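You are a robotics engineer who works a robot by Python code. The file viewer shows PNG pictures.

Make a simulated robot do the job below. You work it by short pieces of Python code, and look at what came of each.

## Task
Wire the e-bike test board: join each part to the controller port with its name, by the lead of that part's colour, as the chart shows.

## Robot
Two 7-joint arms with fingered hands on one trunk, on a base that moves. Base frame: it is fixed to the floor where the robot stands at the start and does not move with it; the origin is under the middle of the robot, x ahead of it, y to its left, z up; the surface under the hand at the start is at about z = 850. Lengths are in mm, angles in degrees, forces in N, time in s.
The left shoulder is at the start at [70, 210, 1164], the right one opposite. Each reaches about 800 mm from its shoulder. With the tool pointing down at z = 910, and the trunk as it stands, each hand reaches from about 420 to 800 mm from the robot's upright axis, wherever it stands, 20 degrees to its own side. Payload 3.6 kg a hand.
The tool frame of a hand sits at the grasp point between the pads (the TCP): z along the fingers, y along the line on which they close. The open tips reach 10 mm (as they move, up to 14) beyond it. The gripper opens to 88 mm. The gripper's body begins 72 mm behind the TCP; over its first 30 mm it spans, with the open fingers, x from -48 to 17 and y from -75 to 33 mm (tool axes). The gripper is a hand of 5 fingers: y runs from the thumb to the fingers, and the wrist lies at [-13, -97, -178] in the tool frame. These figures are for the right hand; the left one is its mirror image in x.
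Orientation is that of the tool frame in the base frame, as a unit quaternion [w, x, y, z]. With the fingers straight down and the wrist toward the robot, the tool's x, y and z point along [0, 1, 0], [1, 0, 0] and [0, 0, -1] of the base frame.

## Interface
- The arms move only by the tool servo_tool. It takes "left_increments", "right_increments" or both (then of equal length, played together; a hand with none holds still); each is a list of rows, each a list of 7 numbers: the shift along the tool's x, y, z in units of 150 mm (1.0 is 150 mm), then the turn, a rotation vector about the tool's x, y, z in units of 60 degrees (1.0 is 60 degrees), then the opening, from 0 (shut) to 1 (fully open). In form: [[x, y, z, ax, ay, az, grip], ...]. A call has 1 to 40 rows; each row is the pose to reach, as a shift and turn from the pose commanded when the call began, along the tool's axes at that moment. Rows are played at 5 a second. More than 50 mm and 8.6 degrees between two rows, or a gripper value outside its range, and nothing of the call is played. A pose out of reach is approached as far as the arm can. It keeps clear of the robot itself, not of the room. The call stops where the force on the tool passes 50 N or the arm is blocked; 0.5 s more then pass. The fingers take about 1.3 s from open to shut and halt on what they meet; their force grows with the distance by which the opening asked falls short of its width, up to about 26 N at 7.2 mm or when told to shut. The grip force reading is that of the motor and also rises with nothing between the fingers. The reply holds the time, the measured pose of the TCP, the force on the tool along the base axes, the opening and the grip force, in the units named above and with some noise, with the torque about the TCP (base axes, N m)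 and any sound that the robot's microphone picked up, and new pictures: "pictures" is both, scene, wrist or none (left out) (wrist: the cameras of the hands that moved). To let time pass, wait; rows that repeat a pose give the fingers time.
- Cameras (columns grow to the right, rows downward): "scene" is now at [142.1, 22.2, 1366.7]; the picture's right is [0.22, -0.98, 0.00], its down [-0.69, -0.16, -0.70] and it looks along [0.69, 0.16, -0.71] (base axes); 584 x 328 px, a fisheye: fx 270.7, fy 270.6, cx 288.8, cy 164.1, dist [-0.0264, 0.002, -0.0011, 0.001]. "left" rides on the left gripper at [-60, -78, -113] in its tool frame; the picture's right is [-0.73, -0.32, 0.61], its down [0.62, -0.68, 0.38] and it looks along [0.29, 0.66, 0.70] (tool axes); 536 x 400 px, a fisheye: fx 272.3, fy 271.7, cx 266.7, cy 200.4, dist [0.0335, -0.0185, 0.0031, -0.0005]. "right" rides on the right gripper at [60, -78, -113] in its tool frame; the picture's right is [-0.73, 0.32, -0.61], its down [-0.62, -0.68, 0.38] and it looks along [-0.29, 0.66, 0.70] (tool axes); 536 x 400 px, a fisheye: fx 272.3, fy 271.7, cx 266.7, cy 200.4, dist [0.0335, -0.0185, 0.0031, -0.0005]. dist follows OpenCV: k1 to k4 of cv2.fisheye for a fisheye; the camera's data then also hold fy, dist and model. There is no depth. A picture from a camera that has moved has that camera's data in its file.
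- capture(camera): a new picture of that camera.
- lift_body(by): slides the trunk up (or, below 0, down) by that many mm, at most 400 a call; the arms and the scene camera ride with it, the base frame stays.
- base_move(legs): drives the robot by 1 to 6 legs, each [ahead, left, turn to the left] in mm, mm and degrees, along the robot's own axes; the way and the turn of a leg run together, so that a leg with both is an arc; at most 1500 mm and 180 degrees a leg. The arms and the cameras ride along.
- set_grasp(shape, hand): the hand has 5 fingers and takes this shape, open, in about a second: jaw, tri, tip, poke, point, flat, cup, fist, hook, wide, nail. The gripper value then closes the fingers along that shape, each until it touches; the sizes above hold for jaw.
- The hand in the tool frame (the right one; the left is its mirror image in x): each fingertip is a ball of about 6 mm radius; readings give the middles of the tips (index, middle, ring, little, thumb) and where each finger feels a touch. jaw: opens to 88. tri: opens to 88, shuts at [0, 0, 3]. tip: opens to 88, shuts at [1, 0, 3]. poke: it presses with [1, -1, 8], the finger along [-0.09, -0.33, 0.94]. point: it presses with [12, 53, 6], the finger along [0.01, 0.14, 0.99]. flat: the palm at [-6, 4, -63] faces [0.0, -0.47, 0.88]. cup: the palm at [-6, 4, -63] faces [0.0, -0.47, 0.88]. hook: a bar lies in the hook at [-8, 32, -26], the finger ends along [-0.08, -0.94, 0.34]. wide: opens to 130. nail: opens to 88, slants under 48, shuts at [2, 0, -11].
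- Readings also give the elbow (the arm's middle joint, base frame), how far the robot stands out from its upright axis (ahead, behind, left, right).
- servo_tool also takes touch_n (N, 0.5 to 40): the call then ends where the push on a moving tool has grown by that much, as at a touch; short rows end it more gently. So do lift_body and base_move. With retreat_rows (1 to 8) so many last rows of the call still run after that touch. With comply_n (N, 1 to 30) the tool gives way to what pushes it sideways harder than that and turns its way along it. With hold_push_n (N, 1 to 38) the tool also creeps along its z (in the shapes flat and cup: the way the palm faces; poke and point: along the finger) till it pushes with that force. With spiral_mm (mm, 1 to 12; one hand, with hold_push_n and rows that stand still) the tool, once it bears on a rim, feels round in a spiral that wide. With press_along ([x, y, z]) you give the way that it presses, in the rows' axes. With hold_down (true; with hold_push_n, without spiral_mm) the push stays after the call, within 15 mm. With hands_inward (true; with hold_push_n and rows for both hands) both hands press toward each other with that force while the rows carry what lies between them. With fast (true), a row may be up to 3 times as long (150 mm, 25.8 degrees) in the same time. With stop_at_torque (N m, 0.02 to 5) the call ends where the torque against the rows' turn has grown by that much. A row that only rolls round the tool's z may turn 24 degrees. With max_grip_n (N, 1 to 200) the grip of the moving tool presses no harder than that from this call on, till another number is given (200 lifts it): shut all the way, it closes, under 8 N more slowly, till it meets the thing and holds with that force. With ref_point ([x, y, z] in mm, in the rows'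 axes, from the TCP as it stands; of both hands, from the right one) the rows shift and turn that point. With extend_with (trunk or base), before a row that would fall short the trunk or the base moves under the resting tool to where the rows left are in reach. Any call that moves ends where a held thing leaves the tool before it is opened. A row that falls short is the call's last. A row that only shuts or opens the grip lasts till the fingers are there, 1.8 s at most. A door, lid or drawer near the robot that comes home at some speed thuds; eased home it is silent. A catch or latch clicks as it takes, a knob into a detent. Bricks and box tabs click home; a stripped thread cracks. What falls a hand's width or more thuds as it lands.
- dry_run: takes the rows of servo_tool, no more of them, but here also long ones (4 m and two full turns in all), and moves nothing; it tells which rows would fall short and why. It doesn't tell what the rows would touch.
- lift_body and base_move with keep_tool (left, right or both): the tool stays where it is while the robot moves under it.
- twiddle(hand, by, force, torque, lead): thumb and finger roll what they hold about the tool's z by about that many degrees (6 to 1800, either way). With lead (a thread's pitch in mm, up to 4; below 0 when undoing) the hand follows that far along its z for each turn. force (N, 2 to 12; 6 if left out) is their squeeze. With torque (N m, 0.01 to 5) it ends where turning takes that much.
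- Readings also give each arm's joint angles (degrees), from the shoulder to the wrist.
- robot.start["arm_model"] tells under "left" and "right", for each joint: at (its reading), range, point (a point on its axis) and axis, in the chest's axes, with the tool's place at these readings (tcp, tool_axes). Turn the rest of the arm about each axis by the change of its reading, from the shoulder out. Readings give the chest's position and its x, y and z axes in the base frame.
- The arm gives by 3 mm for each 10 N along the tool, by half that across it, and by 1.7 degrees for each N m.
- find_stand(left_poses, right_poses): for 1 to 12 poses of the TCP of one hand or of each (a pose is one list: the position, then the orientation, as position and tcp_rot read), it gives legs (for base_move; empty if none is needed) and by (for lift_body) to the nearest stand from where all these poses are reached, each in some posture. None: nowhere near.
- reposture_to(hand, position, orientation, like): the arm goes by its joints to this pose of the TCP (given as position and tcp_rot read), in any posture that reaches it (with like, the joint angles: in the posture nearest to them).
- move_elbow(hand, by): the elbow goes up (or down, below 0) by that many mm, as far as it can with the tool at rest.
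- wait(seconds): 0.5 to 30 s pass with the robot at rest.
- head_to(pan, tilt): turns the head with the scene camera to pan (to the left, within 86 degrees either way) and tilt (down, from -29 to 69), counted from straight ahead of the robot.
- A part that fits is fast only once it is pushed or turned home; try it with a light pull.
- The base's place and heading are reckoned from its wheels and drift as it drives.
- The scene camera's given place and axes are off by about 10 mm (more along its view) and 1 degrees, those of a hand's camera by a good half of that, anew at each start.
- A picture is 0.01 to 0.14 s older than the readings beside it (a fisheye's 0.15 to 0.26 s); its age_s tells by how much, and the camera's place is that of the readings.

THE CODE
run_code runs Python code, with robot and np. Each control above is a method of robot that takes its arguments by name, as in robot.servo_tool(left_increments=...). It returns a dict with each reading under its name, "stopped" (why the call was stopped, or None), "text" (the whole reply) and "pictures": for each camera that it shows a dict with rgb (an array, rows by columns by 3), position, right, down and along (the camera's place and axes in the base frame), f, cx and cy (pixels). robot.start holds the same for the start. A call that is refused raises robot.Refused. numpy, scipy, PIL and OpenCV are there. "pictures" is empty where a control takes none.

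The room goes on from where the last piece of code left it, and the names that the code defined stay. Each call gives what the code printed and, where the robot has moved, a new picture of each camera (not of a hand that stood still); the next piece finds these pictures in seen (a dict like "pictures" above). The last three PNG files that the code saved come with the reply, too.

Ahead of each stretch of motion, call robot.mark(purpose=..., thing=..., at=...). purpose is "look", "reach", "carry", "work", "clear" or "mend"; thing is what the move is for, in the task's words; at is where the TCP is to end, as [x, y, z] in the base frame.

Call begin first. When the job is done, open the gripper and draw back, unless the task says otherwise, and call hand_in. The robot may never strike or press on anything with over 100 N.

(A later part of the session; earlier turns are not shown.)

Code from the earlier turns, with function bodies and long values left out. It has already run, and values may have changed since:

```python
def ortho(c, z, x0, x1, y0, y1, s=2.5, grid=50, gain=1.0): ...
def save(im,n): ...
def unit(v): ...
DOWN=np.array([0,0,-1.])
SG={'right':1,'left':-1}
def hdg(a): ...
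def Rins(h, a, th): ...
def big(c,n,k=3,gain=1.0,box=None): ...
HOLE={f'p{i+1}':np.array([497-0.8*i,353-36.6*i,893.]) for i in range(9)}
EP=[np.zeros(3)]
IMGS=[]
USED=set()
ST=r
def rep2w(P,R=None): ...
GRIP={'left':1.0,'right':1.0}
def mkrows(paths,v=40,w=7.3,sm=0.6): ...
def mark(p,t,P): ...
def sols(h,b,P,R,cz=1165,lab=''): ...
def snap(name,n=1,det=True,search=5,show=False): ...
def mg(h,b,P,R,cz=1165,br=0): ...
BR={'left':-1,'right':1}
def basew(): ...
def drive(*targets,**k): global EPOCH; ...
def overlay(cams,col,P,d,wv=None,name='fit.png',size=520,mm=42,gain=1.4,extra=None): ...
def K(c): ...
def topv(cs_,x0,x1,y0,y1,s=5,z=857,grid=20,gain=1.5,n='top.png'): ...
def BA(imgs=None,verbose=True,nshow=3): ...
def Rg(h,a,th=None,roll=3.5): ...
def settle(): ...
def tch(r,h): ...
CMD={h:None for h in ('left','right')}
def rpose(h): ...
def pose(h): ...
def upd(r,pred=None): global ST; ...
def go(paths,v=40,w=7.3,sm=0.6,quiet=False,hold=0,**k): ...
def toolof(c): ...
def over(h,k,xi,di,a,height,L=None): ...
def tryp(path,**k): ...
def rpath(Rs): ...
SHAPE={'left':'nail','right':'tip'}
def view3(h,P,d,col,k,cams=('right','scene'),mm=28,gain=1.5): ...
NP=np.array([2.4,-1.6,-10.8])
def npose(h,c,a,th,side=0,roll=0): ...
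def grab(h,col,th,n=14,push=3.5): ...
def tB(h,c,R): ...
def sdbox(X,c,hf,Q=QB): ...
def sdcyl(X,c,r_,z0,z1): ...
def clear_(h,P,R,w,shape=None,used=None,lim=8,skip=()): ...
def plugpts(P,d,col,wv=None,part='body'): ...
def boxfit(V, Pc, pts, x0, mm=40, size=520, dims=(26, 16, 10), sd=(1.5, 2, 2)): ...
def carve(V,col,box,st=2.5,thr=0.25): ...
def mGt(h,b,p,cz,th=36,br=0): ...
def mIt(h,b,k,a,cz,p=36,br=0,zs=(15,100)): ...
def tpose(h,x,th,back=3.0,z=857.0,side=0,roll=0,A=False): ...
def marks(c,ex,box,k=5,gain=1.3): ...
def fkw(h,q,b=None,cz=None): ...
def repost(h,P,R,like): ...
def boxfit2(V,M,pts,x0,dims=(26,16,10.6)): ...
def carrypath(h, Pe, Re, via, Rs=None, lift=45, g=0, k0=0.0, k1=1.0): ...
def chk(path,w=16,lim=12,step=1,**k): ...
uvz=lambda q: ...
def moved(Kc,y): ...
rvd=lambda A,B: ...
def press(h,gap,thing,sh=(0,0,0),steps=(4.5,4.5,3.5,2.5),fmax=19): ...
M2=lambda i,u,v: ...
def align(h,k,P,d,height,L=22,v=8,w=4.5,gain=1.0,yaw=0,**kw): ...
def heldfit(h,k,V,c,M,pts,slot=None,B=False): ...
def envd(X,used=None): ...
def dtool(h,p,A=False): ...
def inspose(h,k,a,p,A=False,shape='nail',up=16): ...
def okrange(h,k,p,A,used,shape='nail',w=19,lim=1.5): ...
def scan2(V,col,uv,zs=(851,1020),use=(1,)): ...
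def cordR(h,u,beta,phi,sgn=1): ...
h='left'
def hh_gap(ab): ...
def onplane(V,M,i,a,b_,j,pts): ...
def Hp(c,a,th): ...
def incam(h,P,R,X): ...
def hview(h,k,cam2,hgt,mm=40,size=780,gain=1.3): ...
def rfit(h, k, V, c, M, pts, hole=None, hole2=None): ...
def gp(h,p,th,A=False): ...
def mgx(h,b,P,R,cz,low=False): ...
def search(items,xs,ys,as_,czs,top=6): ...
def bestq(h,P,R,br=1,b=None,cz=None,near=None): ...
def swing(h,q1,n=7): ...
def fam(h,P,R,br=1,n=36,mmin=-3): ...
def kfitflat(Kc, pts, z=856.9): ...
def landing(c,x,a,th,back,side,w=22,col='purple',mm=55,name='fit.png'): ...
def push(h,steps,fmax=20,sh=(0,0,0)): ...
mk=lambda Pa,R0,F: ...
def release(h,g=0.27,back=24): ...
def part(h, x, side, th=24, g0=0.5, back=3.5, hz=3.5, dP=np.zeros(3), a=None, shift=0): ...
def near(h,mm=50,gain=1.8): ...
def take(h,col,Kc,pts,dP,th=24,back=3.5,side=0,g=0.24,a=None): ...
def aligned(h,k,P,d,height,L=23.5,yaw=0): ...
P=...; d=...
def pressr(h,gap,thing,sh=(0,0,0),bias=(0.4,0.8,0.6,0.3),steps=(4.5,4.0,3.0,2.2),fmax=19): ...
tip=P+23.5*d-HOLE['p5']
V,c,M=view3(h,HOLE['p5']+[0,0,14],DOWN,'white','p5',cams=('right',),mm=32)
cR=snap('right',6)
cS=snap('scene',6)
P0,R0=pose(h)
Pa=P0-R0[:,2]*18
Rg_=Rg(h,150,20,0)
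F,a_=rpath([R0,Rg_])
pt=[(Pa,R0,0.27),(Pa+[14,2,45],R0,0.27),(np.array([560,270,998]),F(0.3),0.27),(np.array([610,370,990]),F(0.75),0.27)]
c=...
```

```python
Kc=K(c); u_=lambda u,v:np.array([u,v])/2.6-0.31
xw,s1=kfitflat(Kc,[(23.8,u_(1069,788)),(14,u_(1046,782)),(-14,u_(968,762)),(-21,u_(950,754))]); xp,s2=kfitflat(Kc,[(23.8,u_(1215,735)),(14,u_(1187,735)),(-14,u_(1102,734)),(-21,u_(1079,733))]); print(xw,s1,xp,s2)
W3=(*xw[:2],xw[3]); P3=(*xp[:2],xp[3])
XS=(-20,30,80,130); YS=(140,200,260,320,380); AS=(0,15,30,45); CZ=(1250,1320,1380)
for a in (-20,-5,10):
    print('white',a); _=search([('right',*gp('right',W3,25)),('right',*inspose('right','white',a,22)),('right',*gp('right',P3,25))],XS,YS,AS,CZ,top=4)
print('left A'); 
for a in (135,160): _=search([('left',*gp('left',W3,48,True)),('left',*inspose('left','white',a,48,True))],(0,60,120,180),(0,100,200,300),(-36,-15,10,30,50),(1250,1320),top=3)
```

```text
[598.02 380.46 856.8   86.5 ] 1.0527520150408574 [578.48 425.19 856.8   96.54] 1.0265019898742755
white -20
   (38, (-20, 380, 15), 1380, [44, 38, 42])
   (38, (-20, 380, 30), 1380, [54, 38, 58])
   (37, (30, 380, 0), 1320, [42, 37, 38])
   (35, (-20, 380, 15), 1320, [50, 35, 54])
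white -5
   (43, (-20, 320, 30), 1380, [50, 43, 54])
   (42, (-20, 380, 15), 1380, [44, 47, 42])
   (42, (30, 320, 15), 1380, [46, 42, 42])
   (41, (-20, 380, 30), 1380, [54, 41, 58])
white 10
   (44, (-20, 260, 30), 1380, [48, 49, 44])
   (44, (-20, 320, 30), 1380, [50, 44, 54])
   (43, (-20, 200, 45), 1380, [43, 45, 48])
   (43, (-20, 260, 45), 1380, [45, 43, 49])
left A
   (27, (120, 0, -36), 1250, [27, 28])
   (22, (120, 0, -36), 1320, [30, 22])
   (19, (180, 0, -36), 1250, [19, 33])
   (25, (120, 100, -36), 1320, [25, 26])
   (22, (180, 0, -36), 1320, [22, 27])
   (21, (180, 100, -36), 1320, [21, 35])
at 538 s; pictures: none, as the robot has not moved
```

```python
XS=(-40,0,40); YS=(200,250,300,350); AS=(0,12,24); CZ=(1320,1380)
for a in (-45,-15,15,45):
    print('purple',a); _=search([('right',*gp('right',W3,25)),('right',*inspose('right','white',-3,22)),('right',*gp('right',P3,25)),('right',*inspose('right','purple',a,22))],XS,YS,AS,CZ,top=3)
for a in (-45,-15,15,45): print(a,clear_('right',*inspose('right','purple',a,20),20,'nail',lim=12),np.round(inspose('right','purple',a,20)[0]+inspose('right','purple',a,20)[1]@[63,-84,-120]))
for a in (-20,-10,0,10): print(a,clear_('right',*inspose('right','white',a,20),20,'nail',lim=12),np.round(inspose('right','white',a,20)[0]+inspose('right','white',a,20)[1]@[63,-84,-120]))
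```

```text
purple -45
   (30, (-40, 350, 12), 1320, [46, 38, 42, 30])
   (29, (0, 350, 0), 1320, [33, 40, 29, 36])
   (29, (0, 350, 12), 1380, [43, 46, 39, 29])
purple -15
   (33, (-40, 300, 12), 1320, [38, 41, 33, 33])
   (30, (-40, 300, 24), 1380, [39, 42, 36, 30])
   (30, (-40, 350, 12), 1320, [46, 38, 42, 30])
purple 15
   (27, (0, 250, 12), 1320, [34, 34, 28, 27])
   (25, (-40, 300, 12), 1320, [38, 41, 33, 25])
   (25, (40, 300, 0), 1320, [30, 38, 25, 30])
purple 45
   (15, (-40, 200, 24), 1320, [38, 33, 31, 15])
   (15, (0, 200, 24), 1320, [40, 31, 37, 15])
   (14, (40, 200, 24), 1380, [38, 29, 32, 14])
-45 [(4.5, 'part_purple', 'th2'), (9.5, 'Spurple', 'th1')] [221. -46. 881.]
-15 [(7.4, 'part_purple', 'th2'), (9.5, 'Spurple', 'th1')] [ 226. -123.  881.]
15 [(6.5, 'part_purple', 'idx2'), (9.5, 'Spurple', 'th1')] [ 268. -187.  881.]
45 [(4.7, 'part_purple', 'idx2'), (9.5, 'Spurple', 'th1')] [ 337. -221.  881.]
-20 [(2.8, 'part_white', 'th3'), (9.7, 'Swhite', 'th1')] [237. 366. 881.]
-10 [(4.9, 'part_white', 'thenar'), (9.7, 'Swhite', 'th1')] [245. 341. 881.]
0 [(1.5, 'part_white', 'palm'), (9.1, 'board', 'cam'), (9.7, 'Swhite', 'th1')] [258. 318. 881.]
10 [(0.3, 'part_white', 'palm'), (5.9, 'board', 'cam'), (9.7, 'Swhite', 'th1'), (10.8, 'part_green', 'cam')] [274. 298. 881.]
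at 538 s; pictures: none, as the robot has not moved
```

```python
print(robot.start['stands out'],ST['stands out'])
sc=[k for k in IMGS if k['name']=='scene']; s0=sc[0]; print(len(sc))
s1_=[k for k in sc if k['ep']==2][0]
topv([s1_],-400,1200,200,1600,s=0.7,z=0,grid=200,gain=1.3,n='top.png')
```

```text
[537.0, 267.0, 571.0, 335.0] [442.0, 267.0, 577.0, 342.0]
63
at 538 s; pictures: top.png
```

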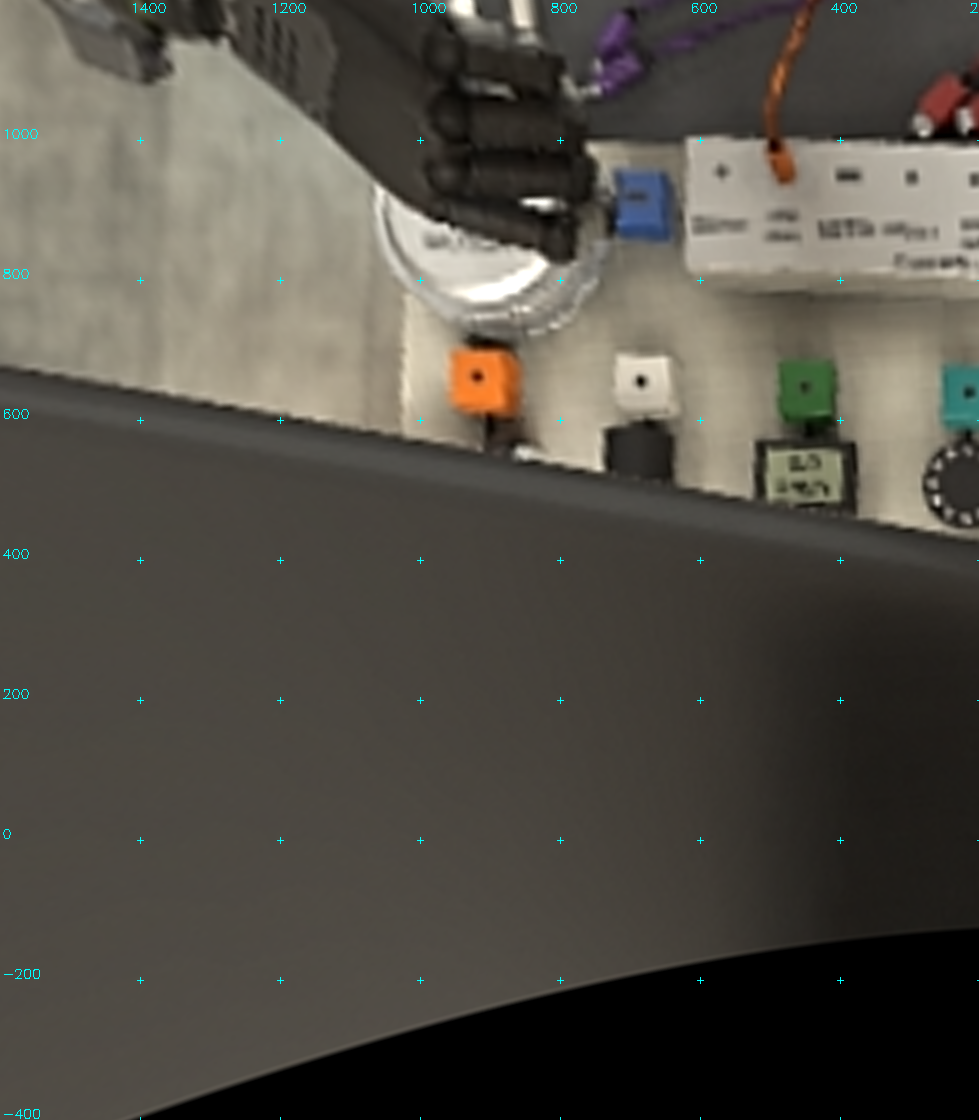

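```python
rc=[k for k in IMGS if k['name']=='right' and k['ep']==2]; lc=[k for k in IMGS if k['name']=='left' and k['ep']==2]
a=ortho(K(rc[-1]),0,-700,900,-300,1600,s=0.45,grid=200,gain=1.6); b_=ortho(K(lc[0]),150,-500,600,-300,900,s=0.655,grid=100,gain=2.2)
n=min(a.shape[0],b_.shape[0]); save(np.hstack([a[:n],b_[:n]]),'top.png')
c0=[k for k in IMGS if k['name']=='right' and k['ep']==2][0]; save(ortho(K(c0),200,-400,600,-400,700,s=0.8,grid=100,gain=2.0),'b.png')
```

```text
at 538 s; pictures: top.png, b.png
```

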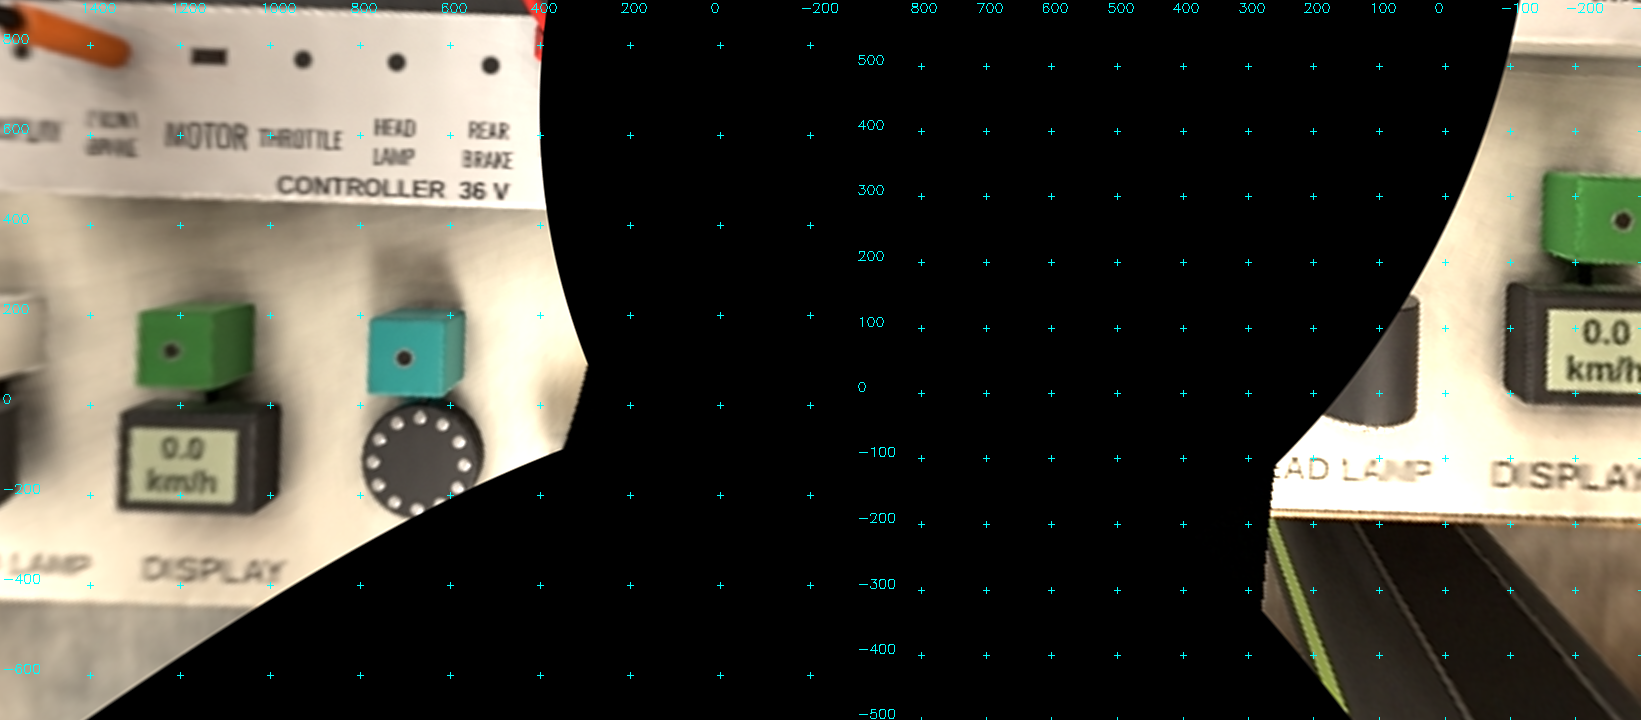

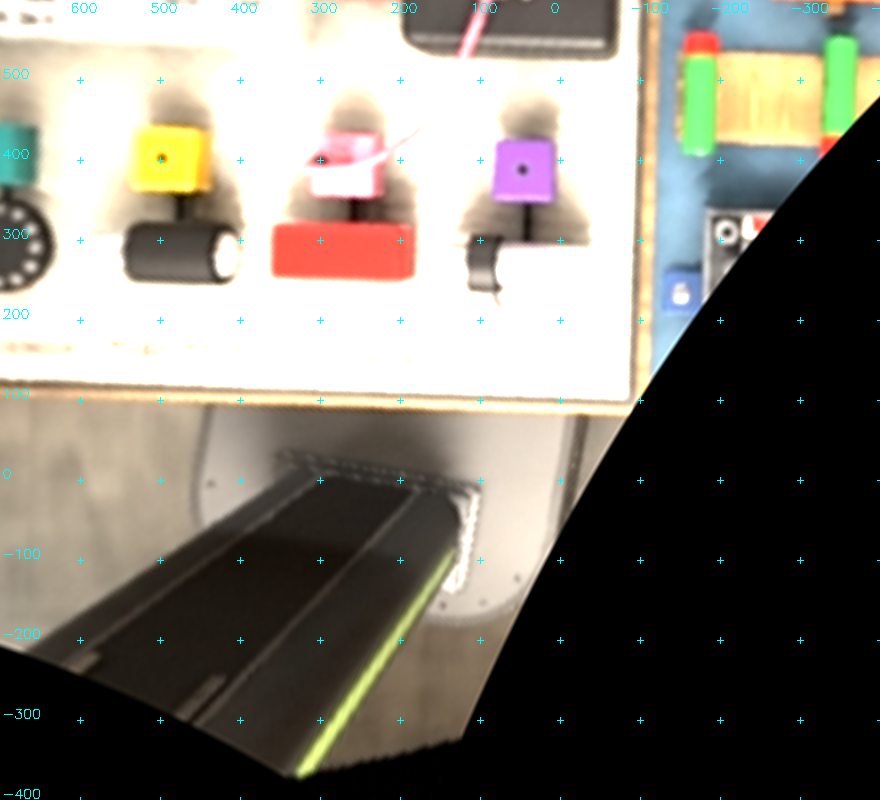

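```python
h='right'; mark('reach','white lead, second plug',gp(h,W3,25)[0])
r=drive((20,215,-12),(-30,300,10)); r=upd(robot.head_to(pan=-8,tilt=60))
r=upd(robot.set_grasp(shape='nail',hand='right')); SHAPE['right']='nail'; GRIP['right']=1.0; print(r['right_gripper_width'])
cS=snap('scene',6,search=9); cR=snap('right',4,search=9); cL=snap('left',4,search=9); print([len(c['obs']) for c in (cS,cR,cL)]); BA(); print(basew(),EP[-1])
topv([cS],500,820,-200,560,s=2,grid=50,n='top.png',gain=1.6)
```

```text
t 541.2 stopped: None | base [-31.7, 302.8, 8.8] chest z 1319.1
  left [162.06 726.87 987.3 ] F [0.3, -0.1, -0.5] w 24.0 gf 0.0 q [-25 114 -35 108  -9  50  32]
  right [ 328.37  468.75 1044.1 ] F [-0.1, -0.1, -0.1] w 24.5 gf 0.2 q [ 103   16 -130  114   23    4    2]
88.0
[6, 0, 0]
left [-6.33 -6.86  4.79 -0.32  0.38  0.02] sd [0.1  0.1  0.13 0.02 0.02 0.02]
right [-3.95  5.77  2.36 -0.12 -0.25  0.04] sd [0.13 0.13 0.16 0.02 0.02 0.02]
EP [0.95 4.1  0.39] [2.32 2.43 0.26] p1 [497.11 351.03 896.77] p9 [488.02  62.64 896.83] [0.35 0.34 0.1 ] row z 885.0
left 6 rms 0.10 max 0.25 jit [ 0.16 -0.26  0.72 -0.07  0.06 -0.05]
right 3 rms 0.18 max 0.38 jit [ 0.05 -0.05  0.    0.04 -0.03  0.03]
scene 6 rms 0.06 max 0.14 jit [-0.   -0.09 -0.17  0.06  0.02 -0.02]
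[-31.43 303.53   9.19] [0.95 4.1  0.39]
at 544 s; pictures: scene, right, left, top.png
```

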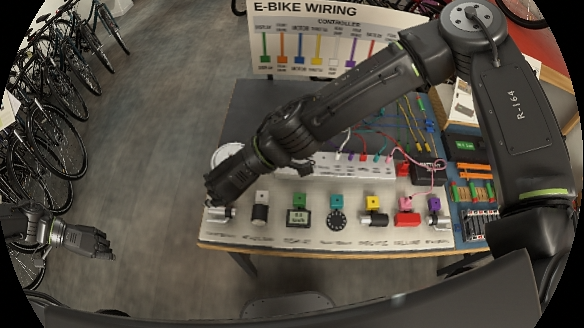

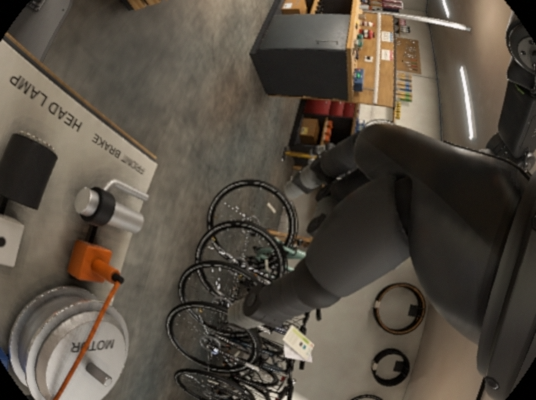

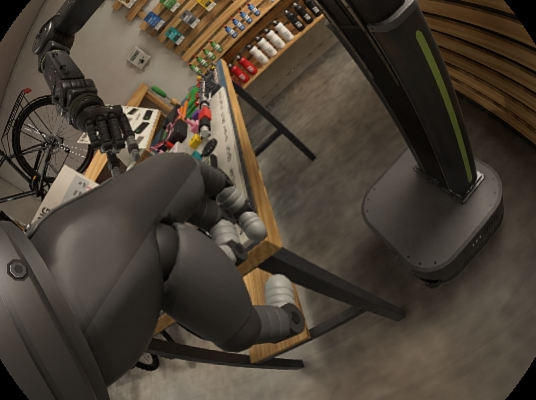

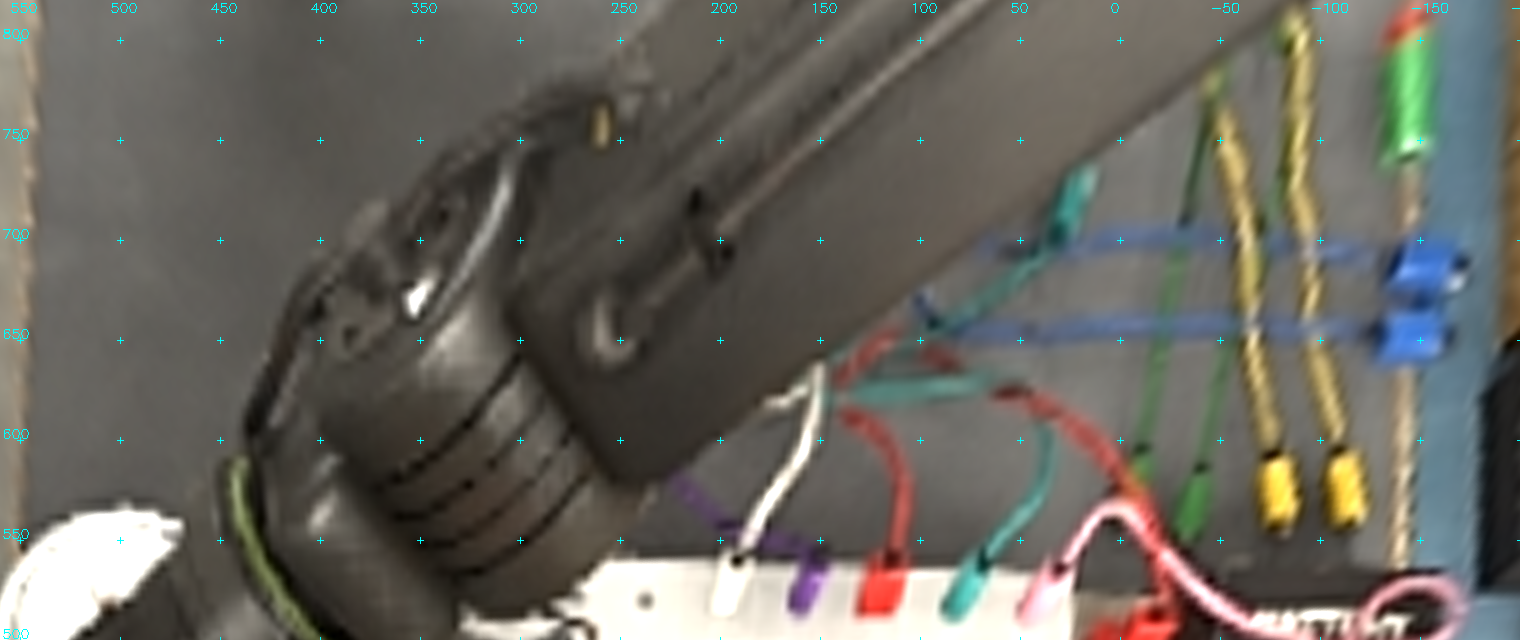

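```python
b=basew(); cz=ST['chest position'][2]; x=xw.copy(); BR['right']=0
Pg,Rg_=npose(h,np.r_[x[:2],857]-3.5*hdg(x[3]),x[3],25); sols(h,b,Pg,Rg_,cz,'grasp'); sols(h,b,*inspose(h,'white',-10,22),cz,'white')
P0,R0=pose(h); F,a_=rpath([R0,Rg_]); print(a_,ST['right_joint angles'])
path={h:[(np.array([450,430,1045]),F(0.42),0.6),(np.array([565,390,1015]),F(0.85),0.3),(Pg+[0,0,90],Rg_,0.26),(Pg+[0,0,18],Rg_,0.26)]}
chk(path,w=23,step=3,v=34)
```

```text
grasp | m 12 q [  68    9 -120   52 -151   23  -58] E [ 346 -237 -130] | m 35 q [ 55  13 -91  52  26 -30  96] E [ 319 -251 -174]
white | m 20 q [-14  -1 -37  99 126  23 151] E [  18 -189 -303] | m 36 q [  3  14 -60  99 -56 -42  -4] E [  98 -261 -303]
159.63382070999225 [102.6, 16.4, -130.1, 113.7, 22.9, 3.8, 2.3]
[ 334  465 1045] m 31 chart 459 []
[ 374  453 1045] m 33 chart 439 []
[ 414  441 1045] m 35 chart 424 []
[ 454  429 1044] m 37 chart 411 []
[ 491  416 1034] m 40 chart 398 []
[ 527  403 1025] m 45 chart 380 []
[ 564  391 1011] m 43 chart 353 []
[595 381 944] m 41 chart 319 []
[600 379 866] m 38 chart 309 []
[600 379 864] m 38 chart 308 []
27 rows every row is in reach
at 544 s; pictures: scene
```

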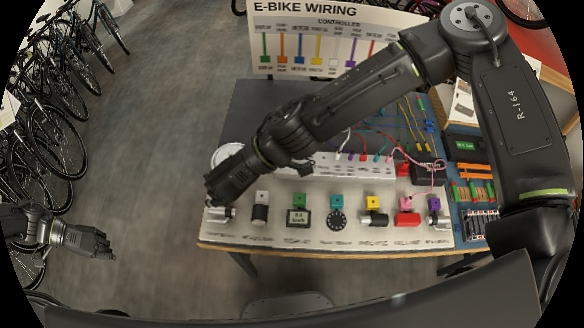

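```python
Rl=Rins('left',-38,52); Pl=np.array([270,560,1020.]); print(incam('left',Pl,Rl,np.array([HOLE['white'],HOLE['white']+[0,0,40],HOLE['purple']])))
path['left']=[(Pl,Rl,0.27)]
rows,ab=mkrows(path,v=34); print(hh_gap(ab))
if tryp(path,v=34) and min(hh_gap(ab))>60:
    r=go(path,v=34); settle(); c,Kc,dP,M=near(h,gain=1.5)
```

```text
(array([[353., 261.],
       [327., 271.],
       [267., 204.]]), array([374., 359., 804.]))
[243, 246, 251, 253, 255, 257, 260, 264, 271, 277, 285, 292, 299, 300, 290, 282, 276, 271, 269, 269, 269, 272, 278, 282, 285, 288, 288]
27 rows every row is in reach
t 549.5 stopped: None | base [-31.7, 302.7, 8.8] chest z 1317.8
  >> left joints allow a turn about the tool's z of [80.0, -160.0]
  >> right joints allow a turn about the tool's z of [60.0, -30.0]
  right [599.71 379.09 864.53] F [0.5, -0.3, -0.1] w 23.3 gf 0.1 q [ 44  12 -63  57  20 -38  75]
  left [ 270.13  560.03 1020.12] F [-0.5, 0.0, 0.1] w 24.0 gf 0.0 q [-15  75 -13 122 -54  53  28]
pinch [600.03 373.55 876.63] dP [-1.94  3.1  -1.1 ]
at 550 s; pictures: scene, right, left, fit.png
```

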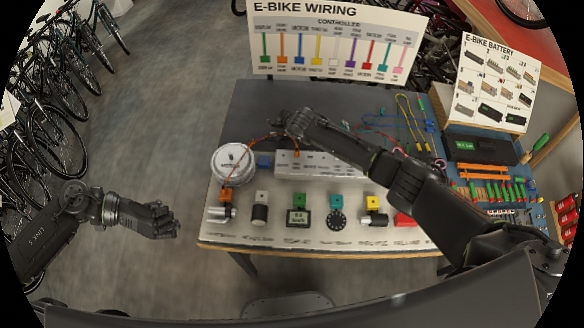

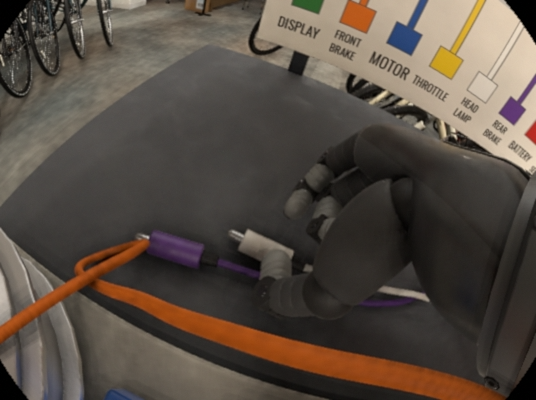

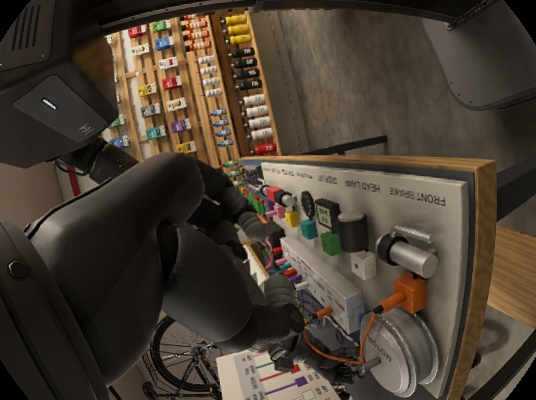

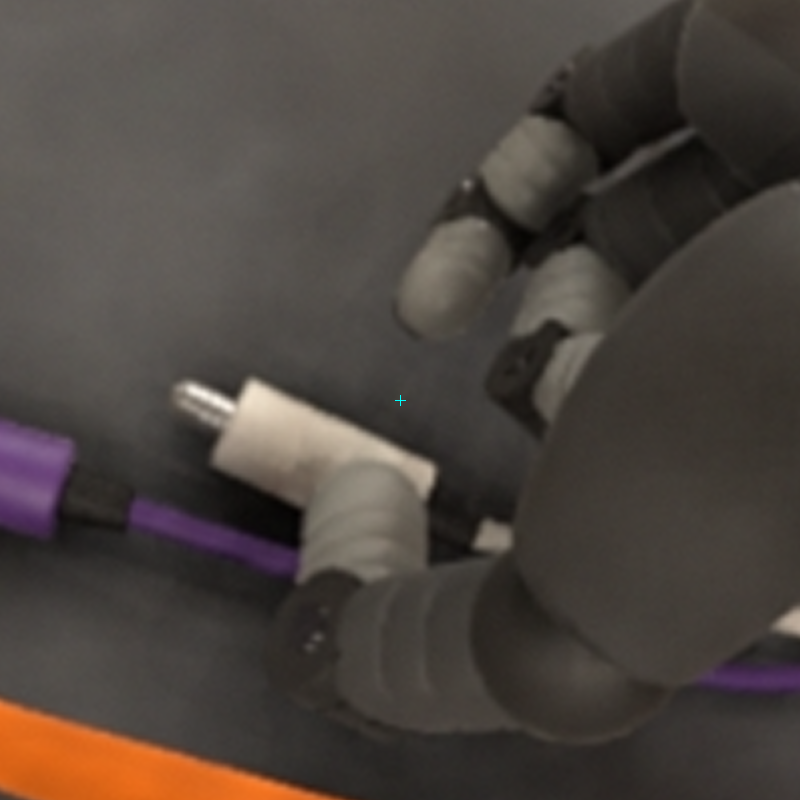

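```python
import inspect
h='right'
c,Kc,dP,M=near(h)
print(pose(h))
```

```text
pinch [600.03 373.55 876.63] dP [-1.94  3.1  -1.1 ]
(array([599.85, 378.92, 864.73]), array([[ 0.05,  1.  ,  0.03],
       [ 0.9 , -0.06,  0.42],
       [ 0.42,  0.  , -0.91]]))
at 550 s; pictures: fit.png
```

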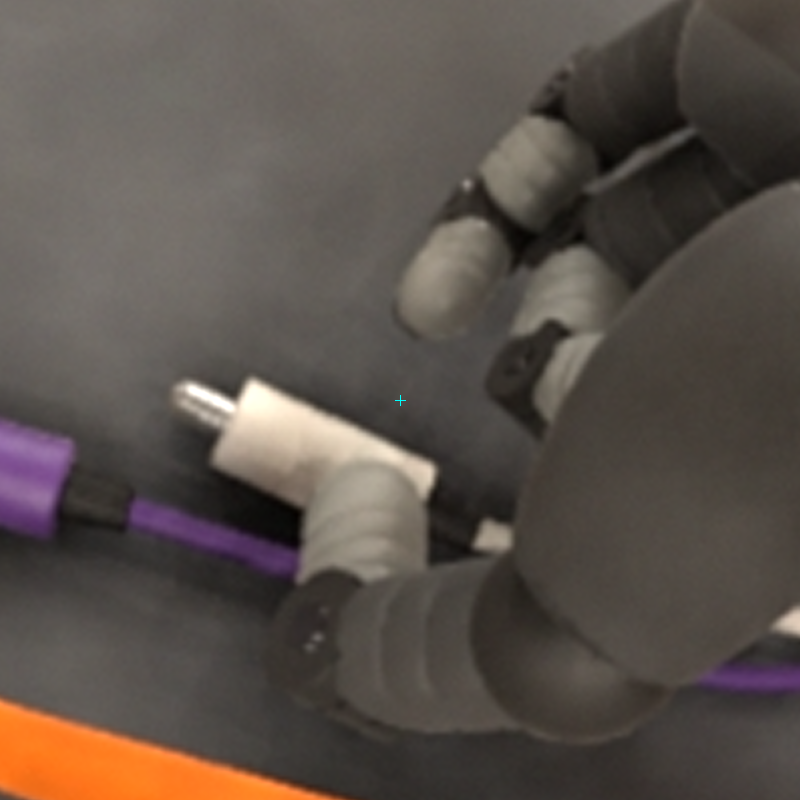

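```python
xi,di=take(h,'white',Kc,[(23.8,M(172,392)),(14,M(231,422)),(-21,M(476,537))],dP,th=25,back=3.5,side=2.0,g=0.24)
print(di)
```

```text
[598.94 377.56 856.8   84.47] 1.05
t 551.7 stopped: stopped in row 6 (right hand): the force on the tool changed by as much as was asked; the commanded pose now lies on the row's line, as far along as the tool got | base [-31.7, 302.7, 8.8] chest z 1317.7
  >> right joints allow a turn about the tool's z of [50.0, -30.0]
  >> stopped in row 6 (right hand) the force on the tool changed by as much as was asked; the commanded pose now lies on the row's line, as far along as the tool got
  right [601.77 379.23 848.2 ] F [-0.4, -0.7, 2.2] w 21.3 gf 0.1 q [ 43  10 -62  53  17 -36  77]
pinch z 859.0 [-0.4, -0.7, 2.2] None
   w 6.4 gf 13.8 tips [4.0, 7.1, -10.1] [3.4, -12.3, -11.3] touch [[4.0, 4.8, -6.6], None, None, None, [4.7, -8.6, -6.3]]
   F [-0.2, -0.1, 2.6] None [600.78 377.83 848.5 ] t 554.0
  xi [ 5.59 -1.82 -4.65 25.65  0.17] out 4.9 along 4.3 w 6.4 touch [[4.1, 4.1, -6.9], [3.2, -8.8, -6.5]]
[0.9  0.   0.43]
at 555 s; pictures: scene, right, fit.png
```

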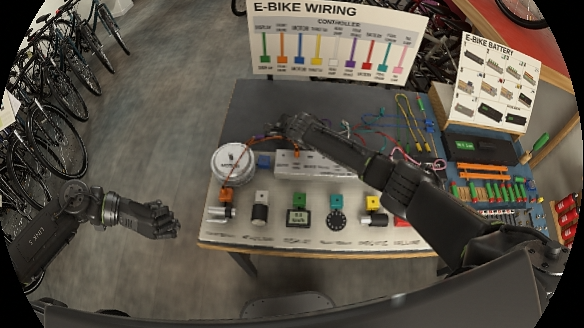

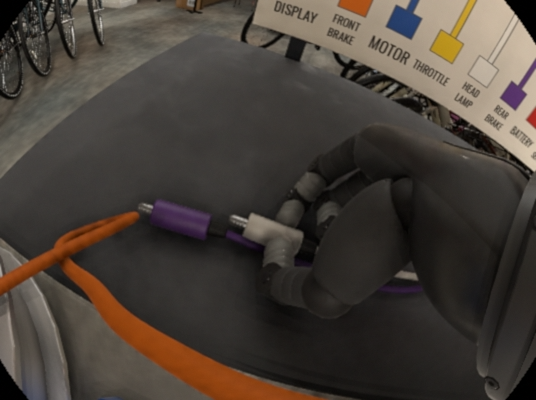

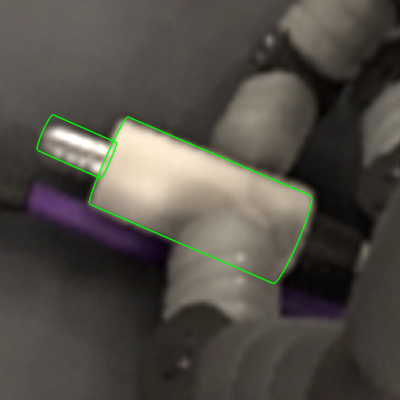

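```python
c=snap(h,3); o=snap('left',6); s=snap('scene',6); BA(verbose=False); Kc=K(c); Pt,Rt=toolof(c)
print(Pt,pose(h)[0]); tips=np.array(ST[h+'_fingertips']); print([np.round(Pt+Rt@t,1) for t in tips])
Pc=Pt+Rt@np.array([5.6,-1.7,-9.3])
overlay([Kc],'white',Pc,Rt@dtool(h,24),mm=50,size=900,gain=1.8,name='a.png')
overlay([K(o),K(s)],'white',Pc,Rt@dtool(h,24),mm=70,size=600,gain=1.6,name='b.png')
```

```text
[602.69 375.81 848.53] [601.1 376.7 848.5]
[array([610.6, 374.4, 859.9]), array([598.7, 348.6, 889.7]), array([593.9, 333.9, 890.3]), array([592.1, 324.3, 888.6]), array([590.3, 375.3, 860.2])]
at 555 s; pictures: a.png, b.png
```

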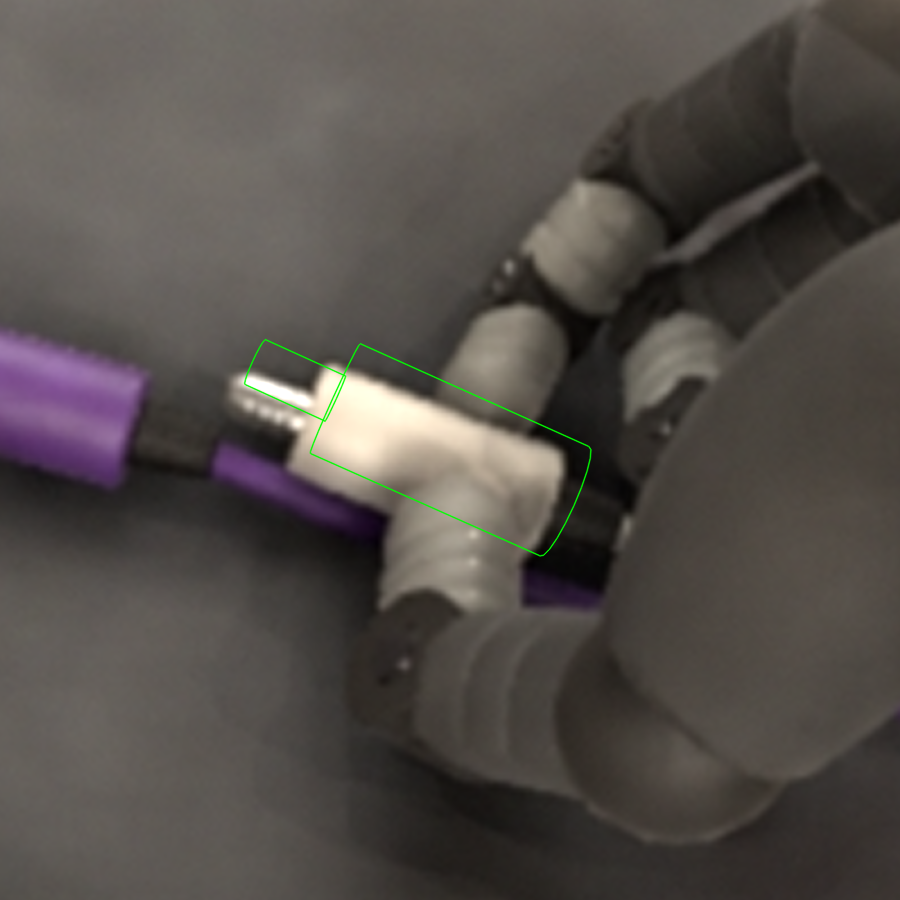

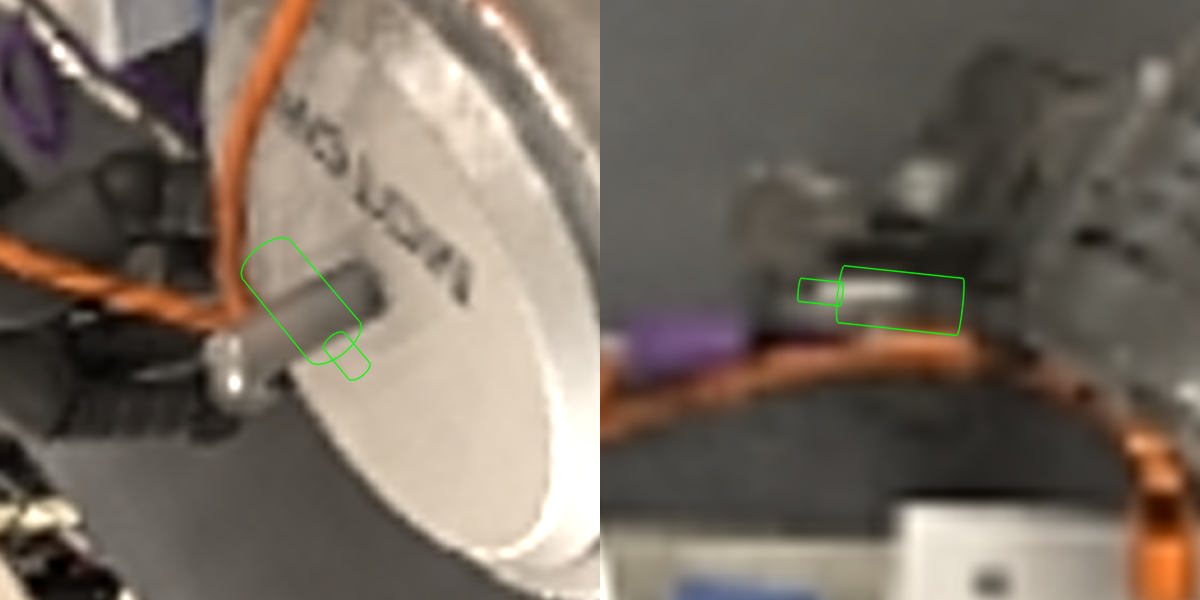

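```python
P0,R0=pose(h); ty=unit(R0[:,1]*[1,1,0]); P1=P0+17*ty
mark('mend','white plug off the purple cord',P1-[0,0,3])
r=go({h:[(P0+[0,0,6],R0,0),(P1+[0,0,6],R0,0),(P1+[0,0,0.3],R0,0)]},v=7,sm=0.3,quiet=True,touch_n=4); tch(r,h); print(r[h+'_force'],r['stopped'])
c=snap(h,2); BA(verbose=False); Kc=K(c); Pt,Rt=toolof(c); Pc=Pt+Rt@np.array([5.6,-1.7,-9.3])
overlay([Kc],'white',Pc,Rt@dtool(h,24),mm=50,size=700,gain=1.8,name='a.png')
```

```text
w 5.7 gf 6.5 tips [3.3, 7.2, -9.4] [1.1, -13.2, -11.2] touch [[2.4, 3.9, -8.0], None, None, None, [2.3, -7.5, -9.0]]
[-0.7, 1.0, 2.4] None
at 556 s; pictures: scene, right, a.png
```

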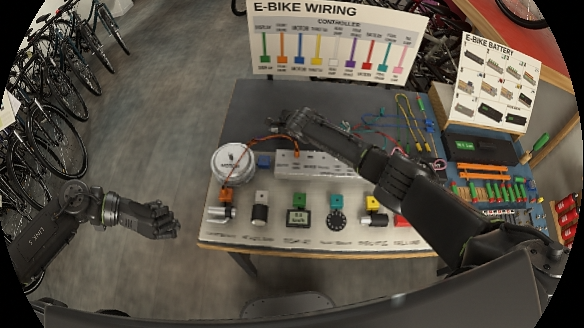

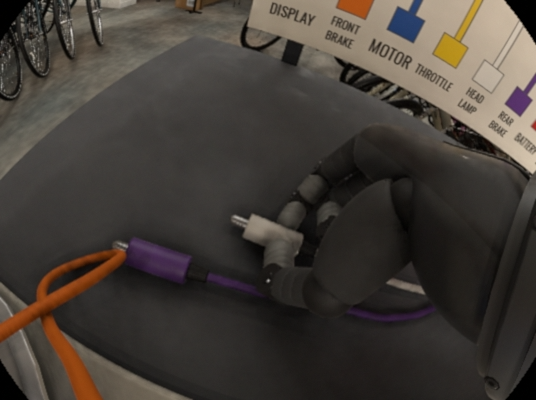

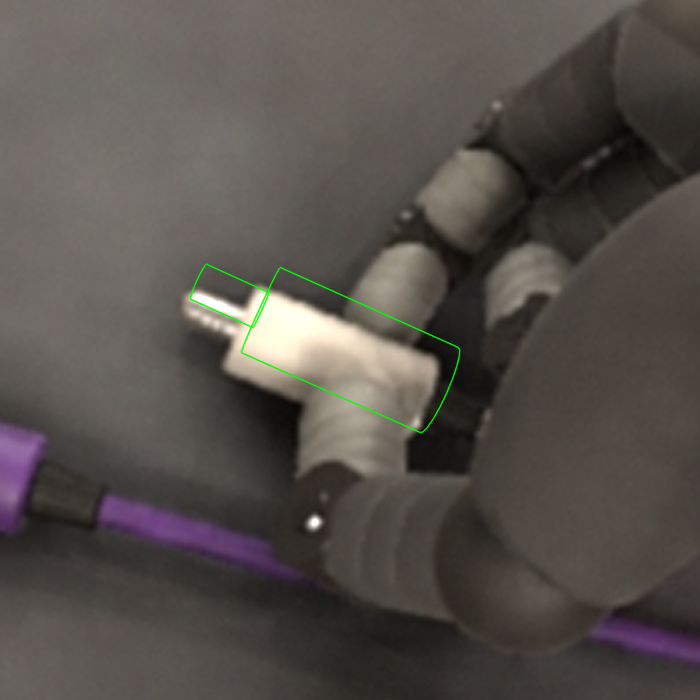

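```python
P0,R0=pose(h)
r=upd(robot.servo_tool(right_increments=[[0,0,0,0,0,0,0.2]])); GRIP[h]=0.2; CMD[h]=rpose(h)
r=go({h:[(P0+[0,0,-5.5],R0,0.2)]},v=2.5,sm=0.3,touch_n=2.5,quiet=True); print('pinch z %.1f'%(pose(h)[0]+R0@(NP*[SG[h],1,1]))[2],r[h+'_force'],r.get(h+'_touch'))
xi,di=grab(h,'white',25)
```

```text
t 559.2 stopped: stopped in row 3 (right hand): the force on the tool changed by as much as was asked; the commanded pose now lies on the row's line, as far along as the tool got | base [-31.7, 302.7, 8.8] chest z 1317.7
  >> right joints allow a turn about the tool's z of [40.0, -20.0]
  >> stopped in row 3 (right hand) the force on the tool changed by as much as was asked; the commanded pose now lies on the row's line, as far along as the tool got
  right [618.04 375.67 846.  ] F [-0.5, 0.4, 0.8] w 17.3 gf 0.0 q [ 46   7 -62  44  20 -32  73]
pinch z 856.8 [-0.5, 0.4, 0.8] None
   w 6.7 gf 12.1 tips [2.6, 7.8, -9.3] [1.7, -12.1, -12.5] touch [[1.9, 4.7, -10.1], None, None, None, [2.6, -7.5, -11.1]]
   F [-0.3, 0.0, 2.8] None [618.34 374.47 845.2 ] t 561.1
  xi [ 5.87 -1.97 -8.71 29.31  2.03] out 1.2 along 3.1 w 6.6 touch [[4.1, 5.5, -11.3], [3.4, -9.0, -9.7]]
at 562 s; pictures: scene, right, fit.png
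```

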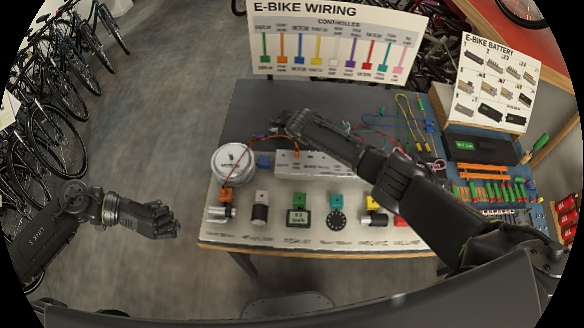

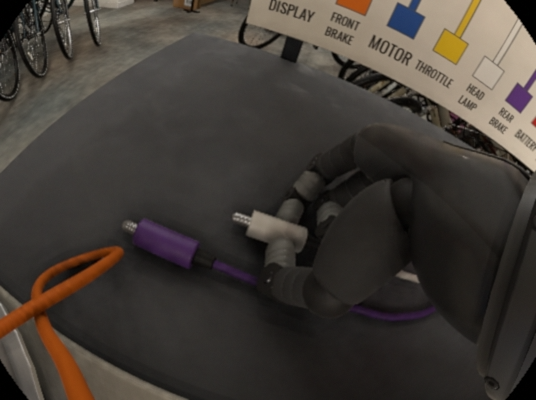

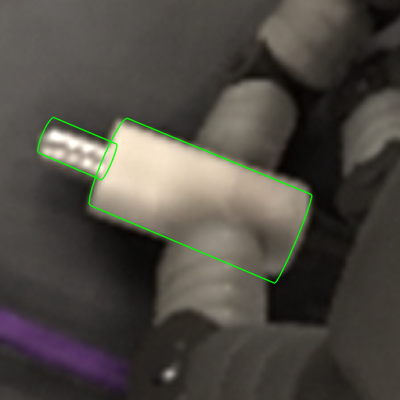

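```python
k='white'; xi=np.array([5.8,-1.9,-9.0,25,0]); di=dtool(h,24)
for a in (-25,-18,-10,-3,5):
    Pe,Re=over(h,k,xi,di,a,14); Pf,_=over(h,k,xi,di,a,-10)
    print(a,'m',round(mg(h,basew(),Pe,Re,ST['chest position'][2],BR[h])),round(mg(h,basew(),Pf,Re,ST['chest position'][2],BR[h])),clear_(h,Pf,Re,6,lim=14))
Pe,Re=over(h,k,xi,di,-10,14)
path,a_=carrypath(h,Pe,Re,[[560,385,985],[440,398,995],Pe+[4,0,35]],lift=70,k1=0.85); print(a_)
chk({h:path},v=28,w=6); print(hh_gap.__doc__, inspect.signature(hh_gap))
```

```text
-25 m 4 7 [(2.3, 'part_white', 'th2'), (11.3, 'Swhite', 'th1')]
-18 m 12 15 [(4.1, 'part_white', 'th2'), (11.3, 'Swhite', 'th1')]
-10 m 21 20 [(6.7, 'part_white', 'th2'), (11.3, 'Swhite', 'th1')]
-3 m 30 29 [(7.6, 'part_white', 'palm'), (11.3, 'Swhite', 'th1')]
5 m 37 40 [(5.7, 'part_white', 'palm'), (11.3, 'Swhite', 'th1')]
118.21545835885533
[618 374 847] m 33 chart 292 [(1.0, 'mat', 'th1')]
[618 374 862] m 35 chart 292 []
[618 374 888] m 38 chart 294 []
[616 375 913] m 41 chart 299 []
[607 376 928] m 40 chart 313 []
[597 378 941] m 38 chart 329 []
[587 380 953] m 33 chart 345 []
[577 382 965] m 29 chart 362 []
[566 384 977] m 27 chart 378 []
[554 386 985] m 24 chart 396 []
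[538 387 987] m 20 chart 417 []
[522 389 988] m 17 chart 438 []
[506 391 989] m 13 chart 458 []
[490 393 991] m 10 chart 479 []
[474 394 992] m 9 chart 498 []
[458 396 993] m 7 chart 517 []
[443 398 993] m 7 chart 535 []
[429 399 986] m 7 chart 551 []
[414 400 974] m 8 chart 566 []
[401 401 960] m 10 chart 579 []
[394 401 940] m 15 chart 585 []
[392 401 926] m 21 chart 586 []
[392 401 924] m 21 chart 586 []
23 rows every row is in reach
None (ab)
at 562 s; pictures: scene
```

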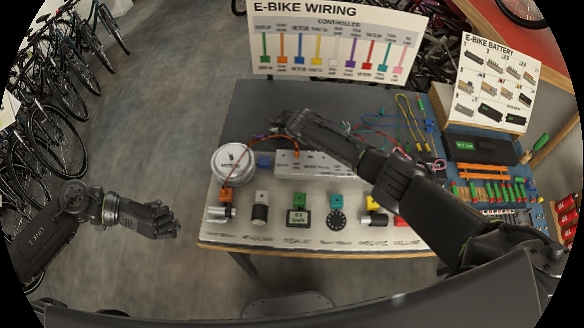

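```python
Pe,Re=over(h,k,xi,di,-4,14)
path,a_=carrypath(h,Pe,Re,[[560,385,980],[440,398,985],Pe+[4,0,32]],lift=70,k1=0.85)
ok=tryp({h:path},v=28,w=6)
rows,ab=mkrows({h:path},v=28,w=6); Pl,Rl=pose('left')
try: print(hh_gap({'right':ab['right'],'left':[(Pl,Rl)]*len(ab['right'])}))
except Exception as e: print(e)
print(min([c_[0] for P,R in ab[h][3:] for c_ in clear_(h,P,R,6,lim=60)]))
```

```text
27 rows every row is in reach
[305, 304, 300, 294, 280, 264, 248, 234, 221, 209, 198, 188, 179, 173, 169, 167, 165, 165, 167, 162, 158, 150, 142, 137, 140, 143, 143]
28.7
at 562 s; pictures: scene
```

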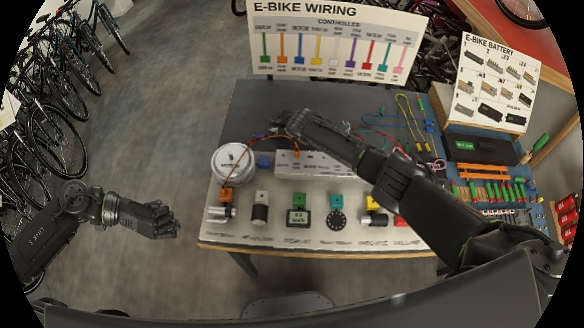

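```python
mark('carry','white lead to the head lamp socket',Pe)
r=go({h:path},v=28,w=6); tch(r,h); settle()
V,c,M=hview(h,k,'left',26,mm=38)
```

```text
t 567.6 stopped: None | base [-31.7, 302.7, 8.8] chest z 1318.1
  >> right_touch [[3.7, 3.9, -10.4], None, None, None, [2.1, -7.8, -10.8]]
  >> right joints allow a turn about the tool's z of [100.0, -120.0]
  right [392.06 401.74 923.94] F [-0.6, -0.2, 0.0] w 6.4 gf 6.6 q [  50   22 -111  106  -35  -69   28]
   w 6.4 gf 6.6 tips [1.9, 7.2, -10.4] [1.5, -13.4, -11.9] touch [[3.7, 3.9, -10.4], None, None, None, [2.1, -7.8, -10.8]]
[391.16 402.57 922.87] [392.11 401.41 923.66] [] 3
at 568 s; pictures: scene, right, fit.png
```

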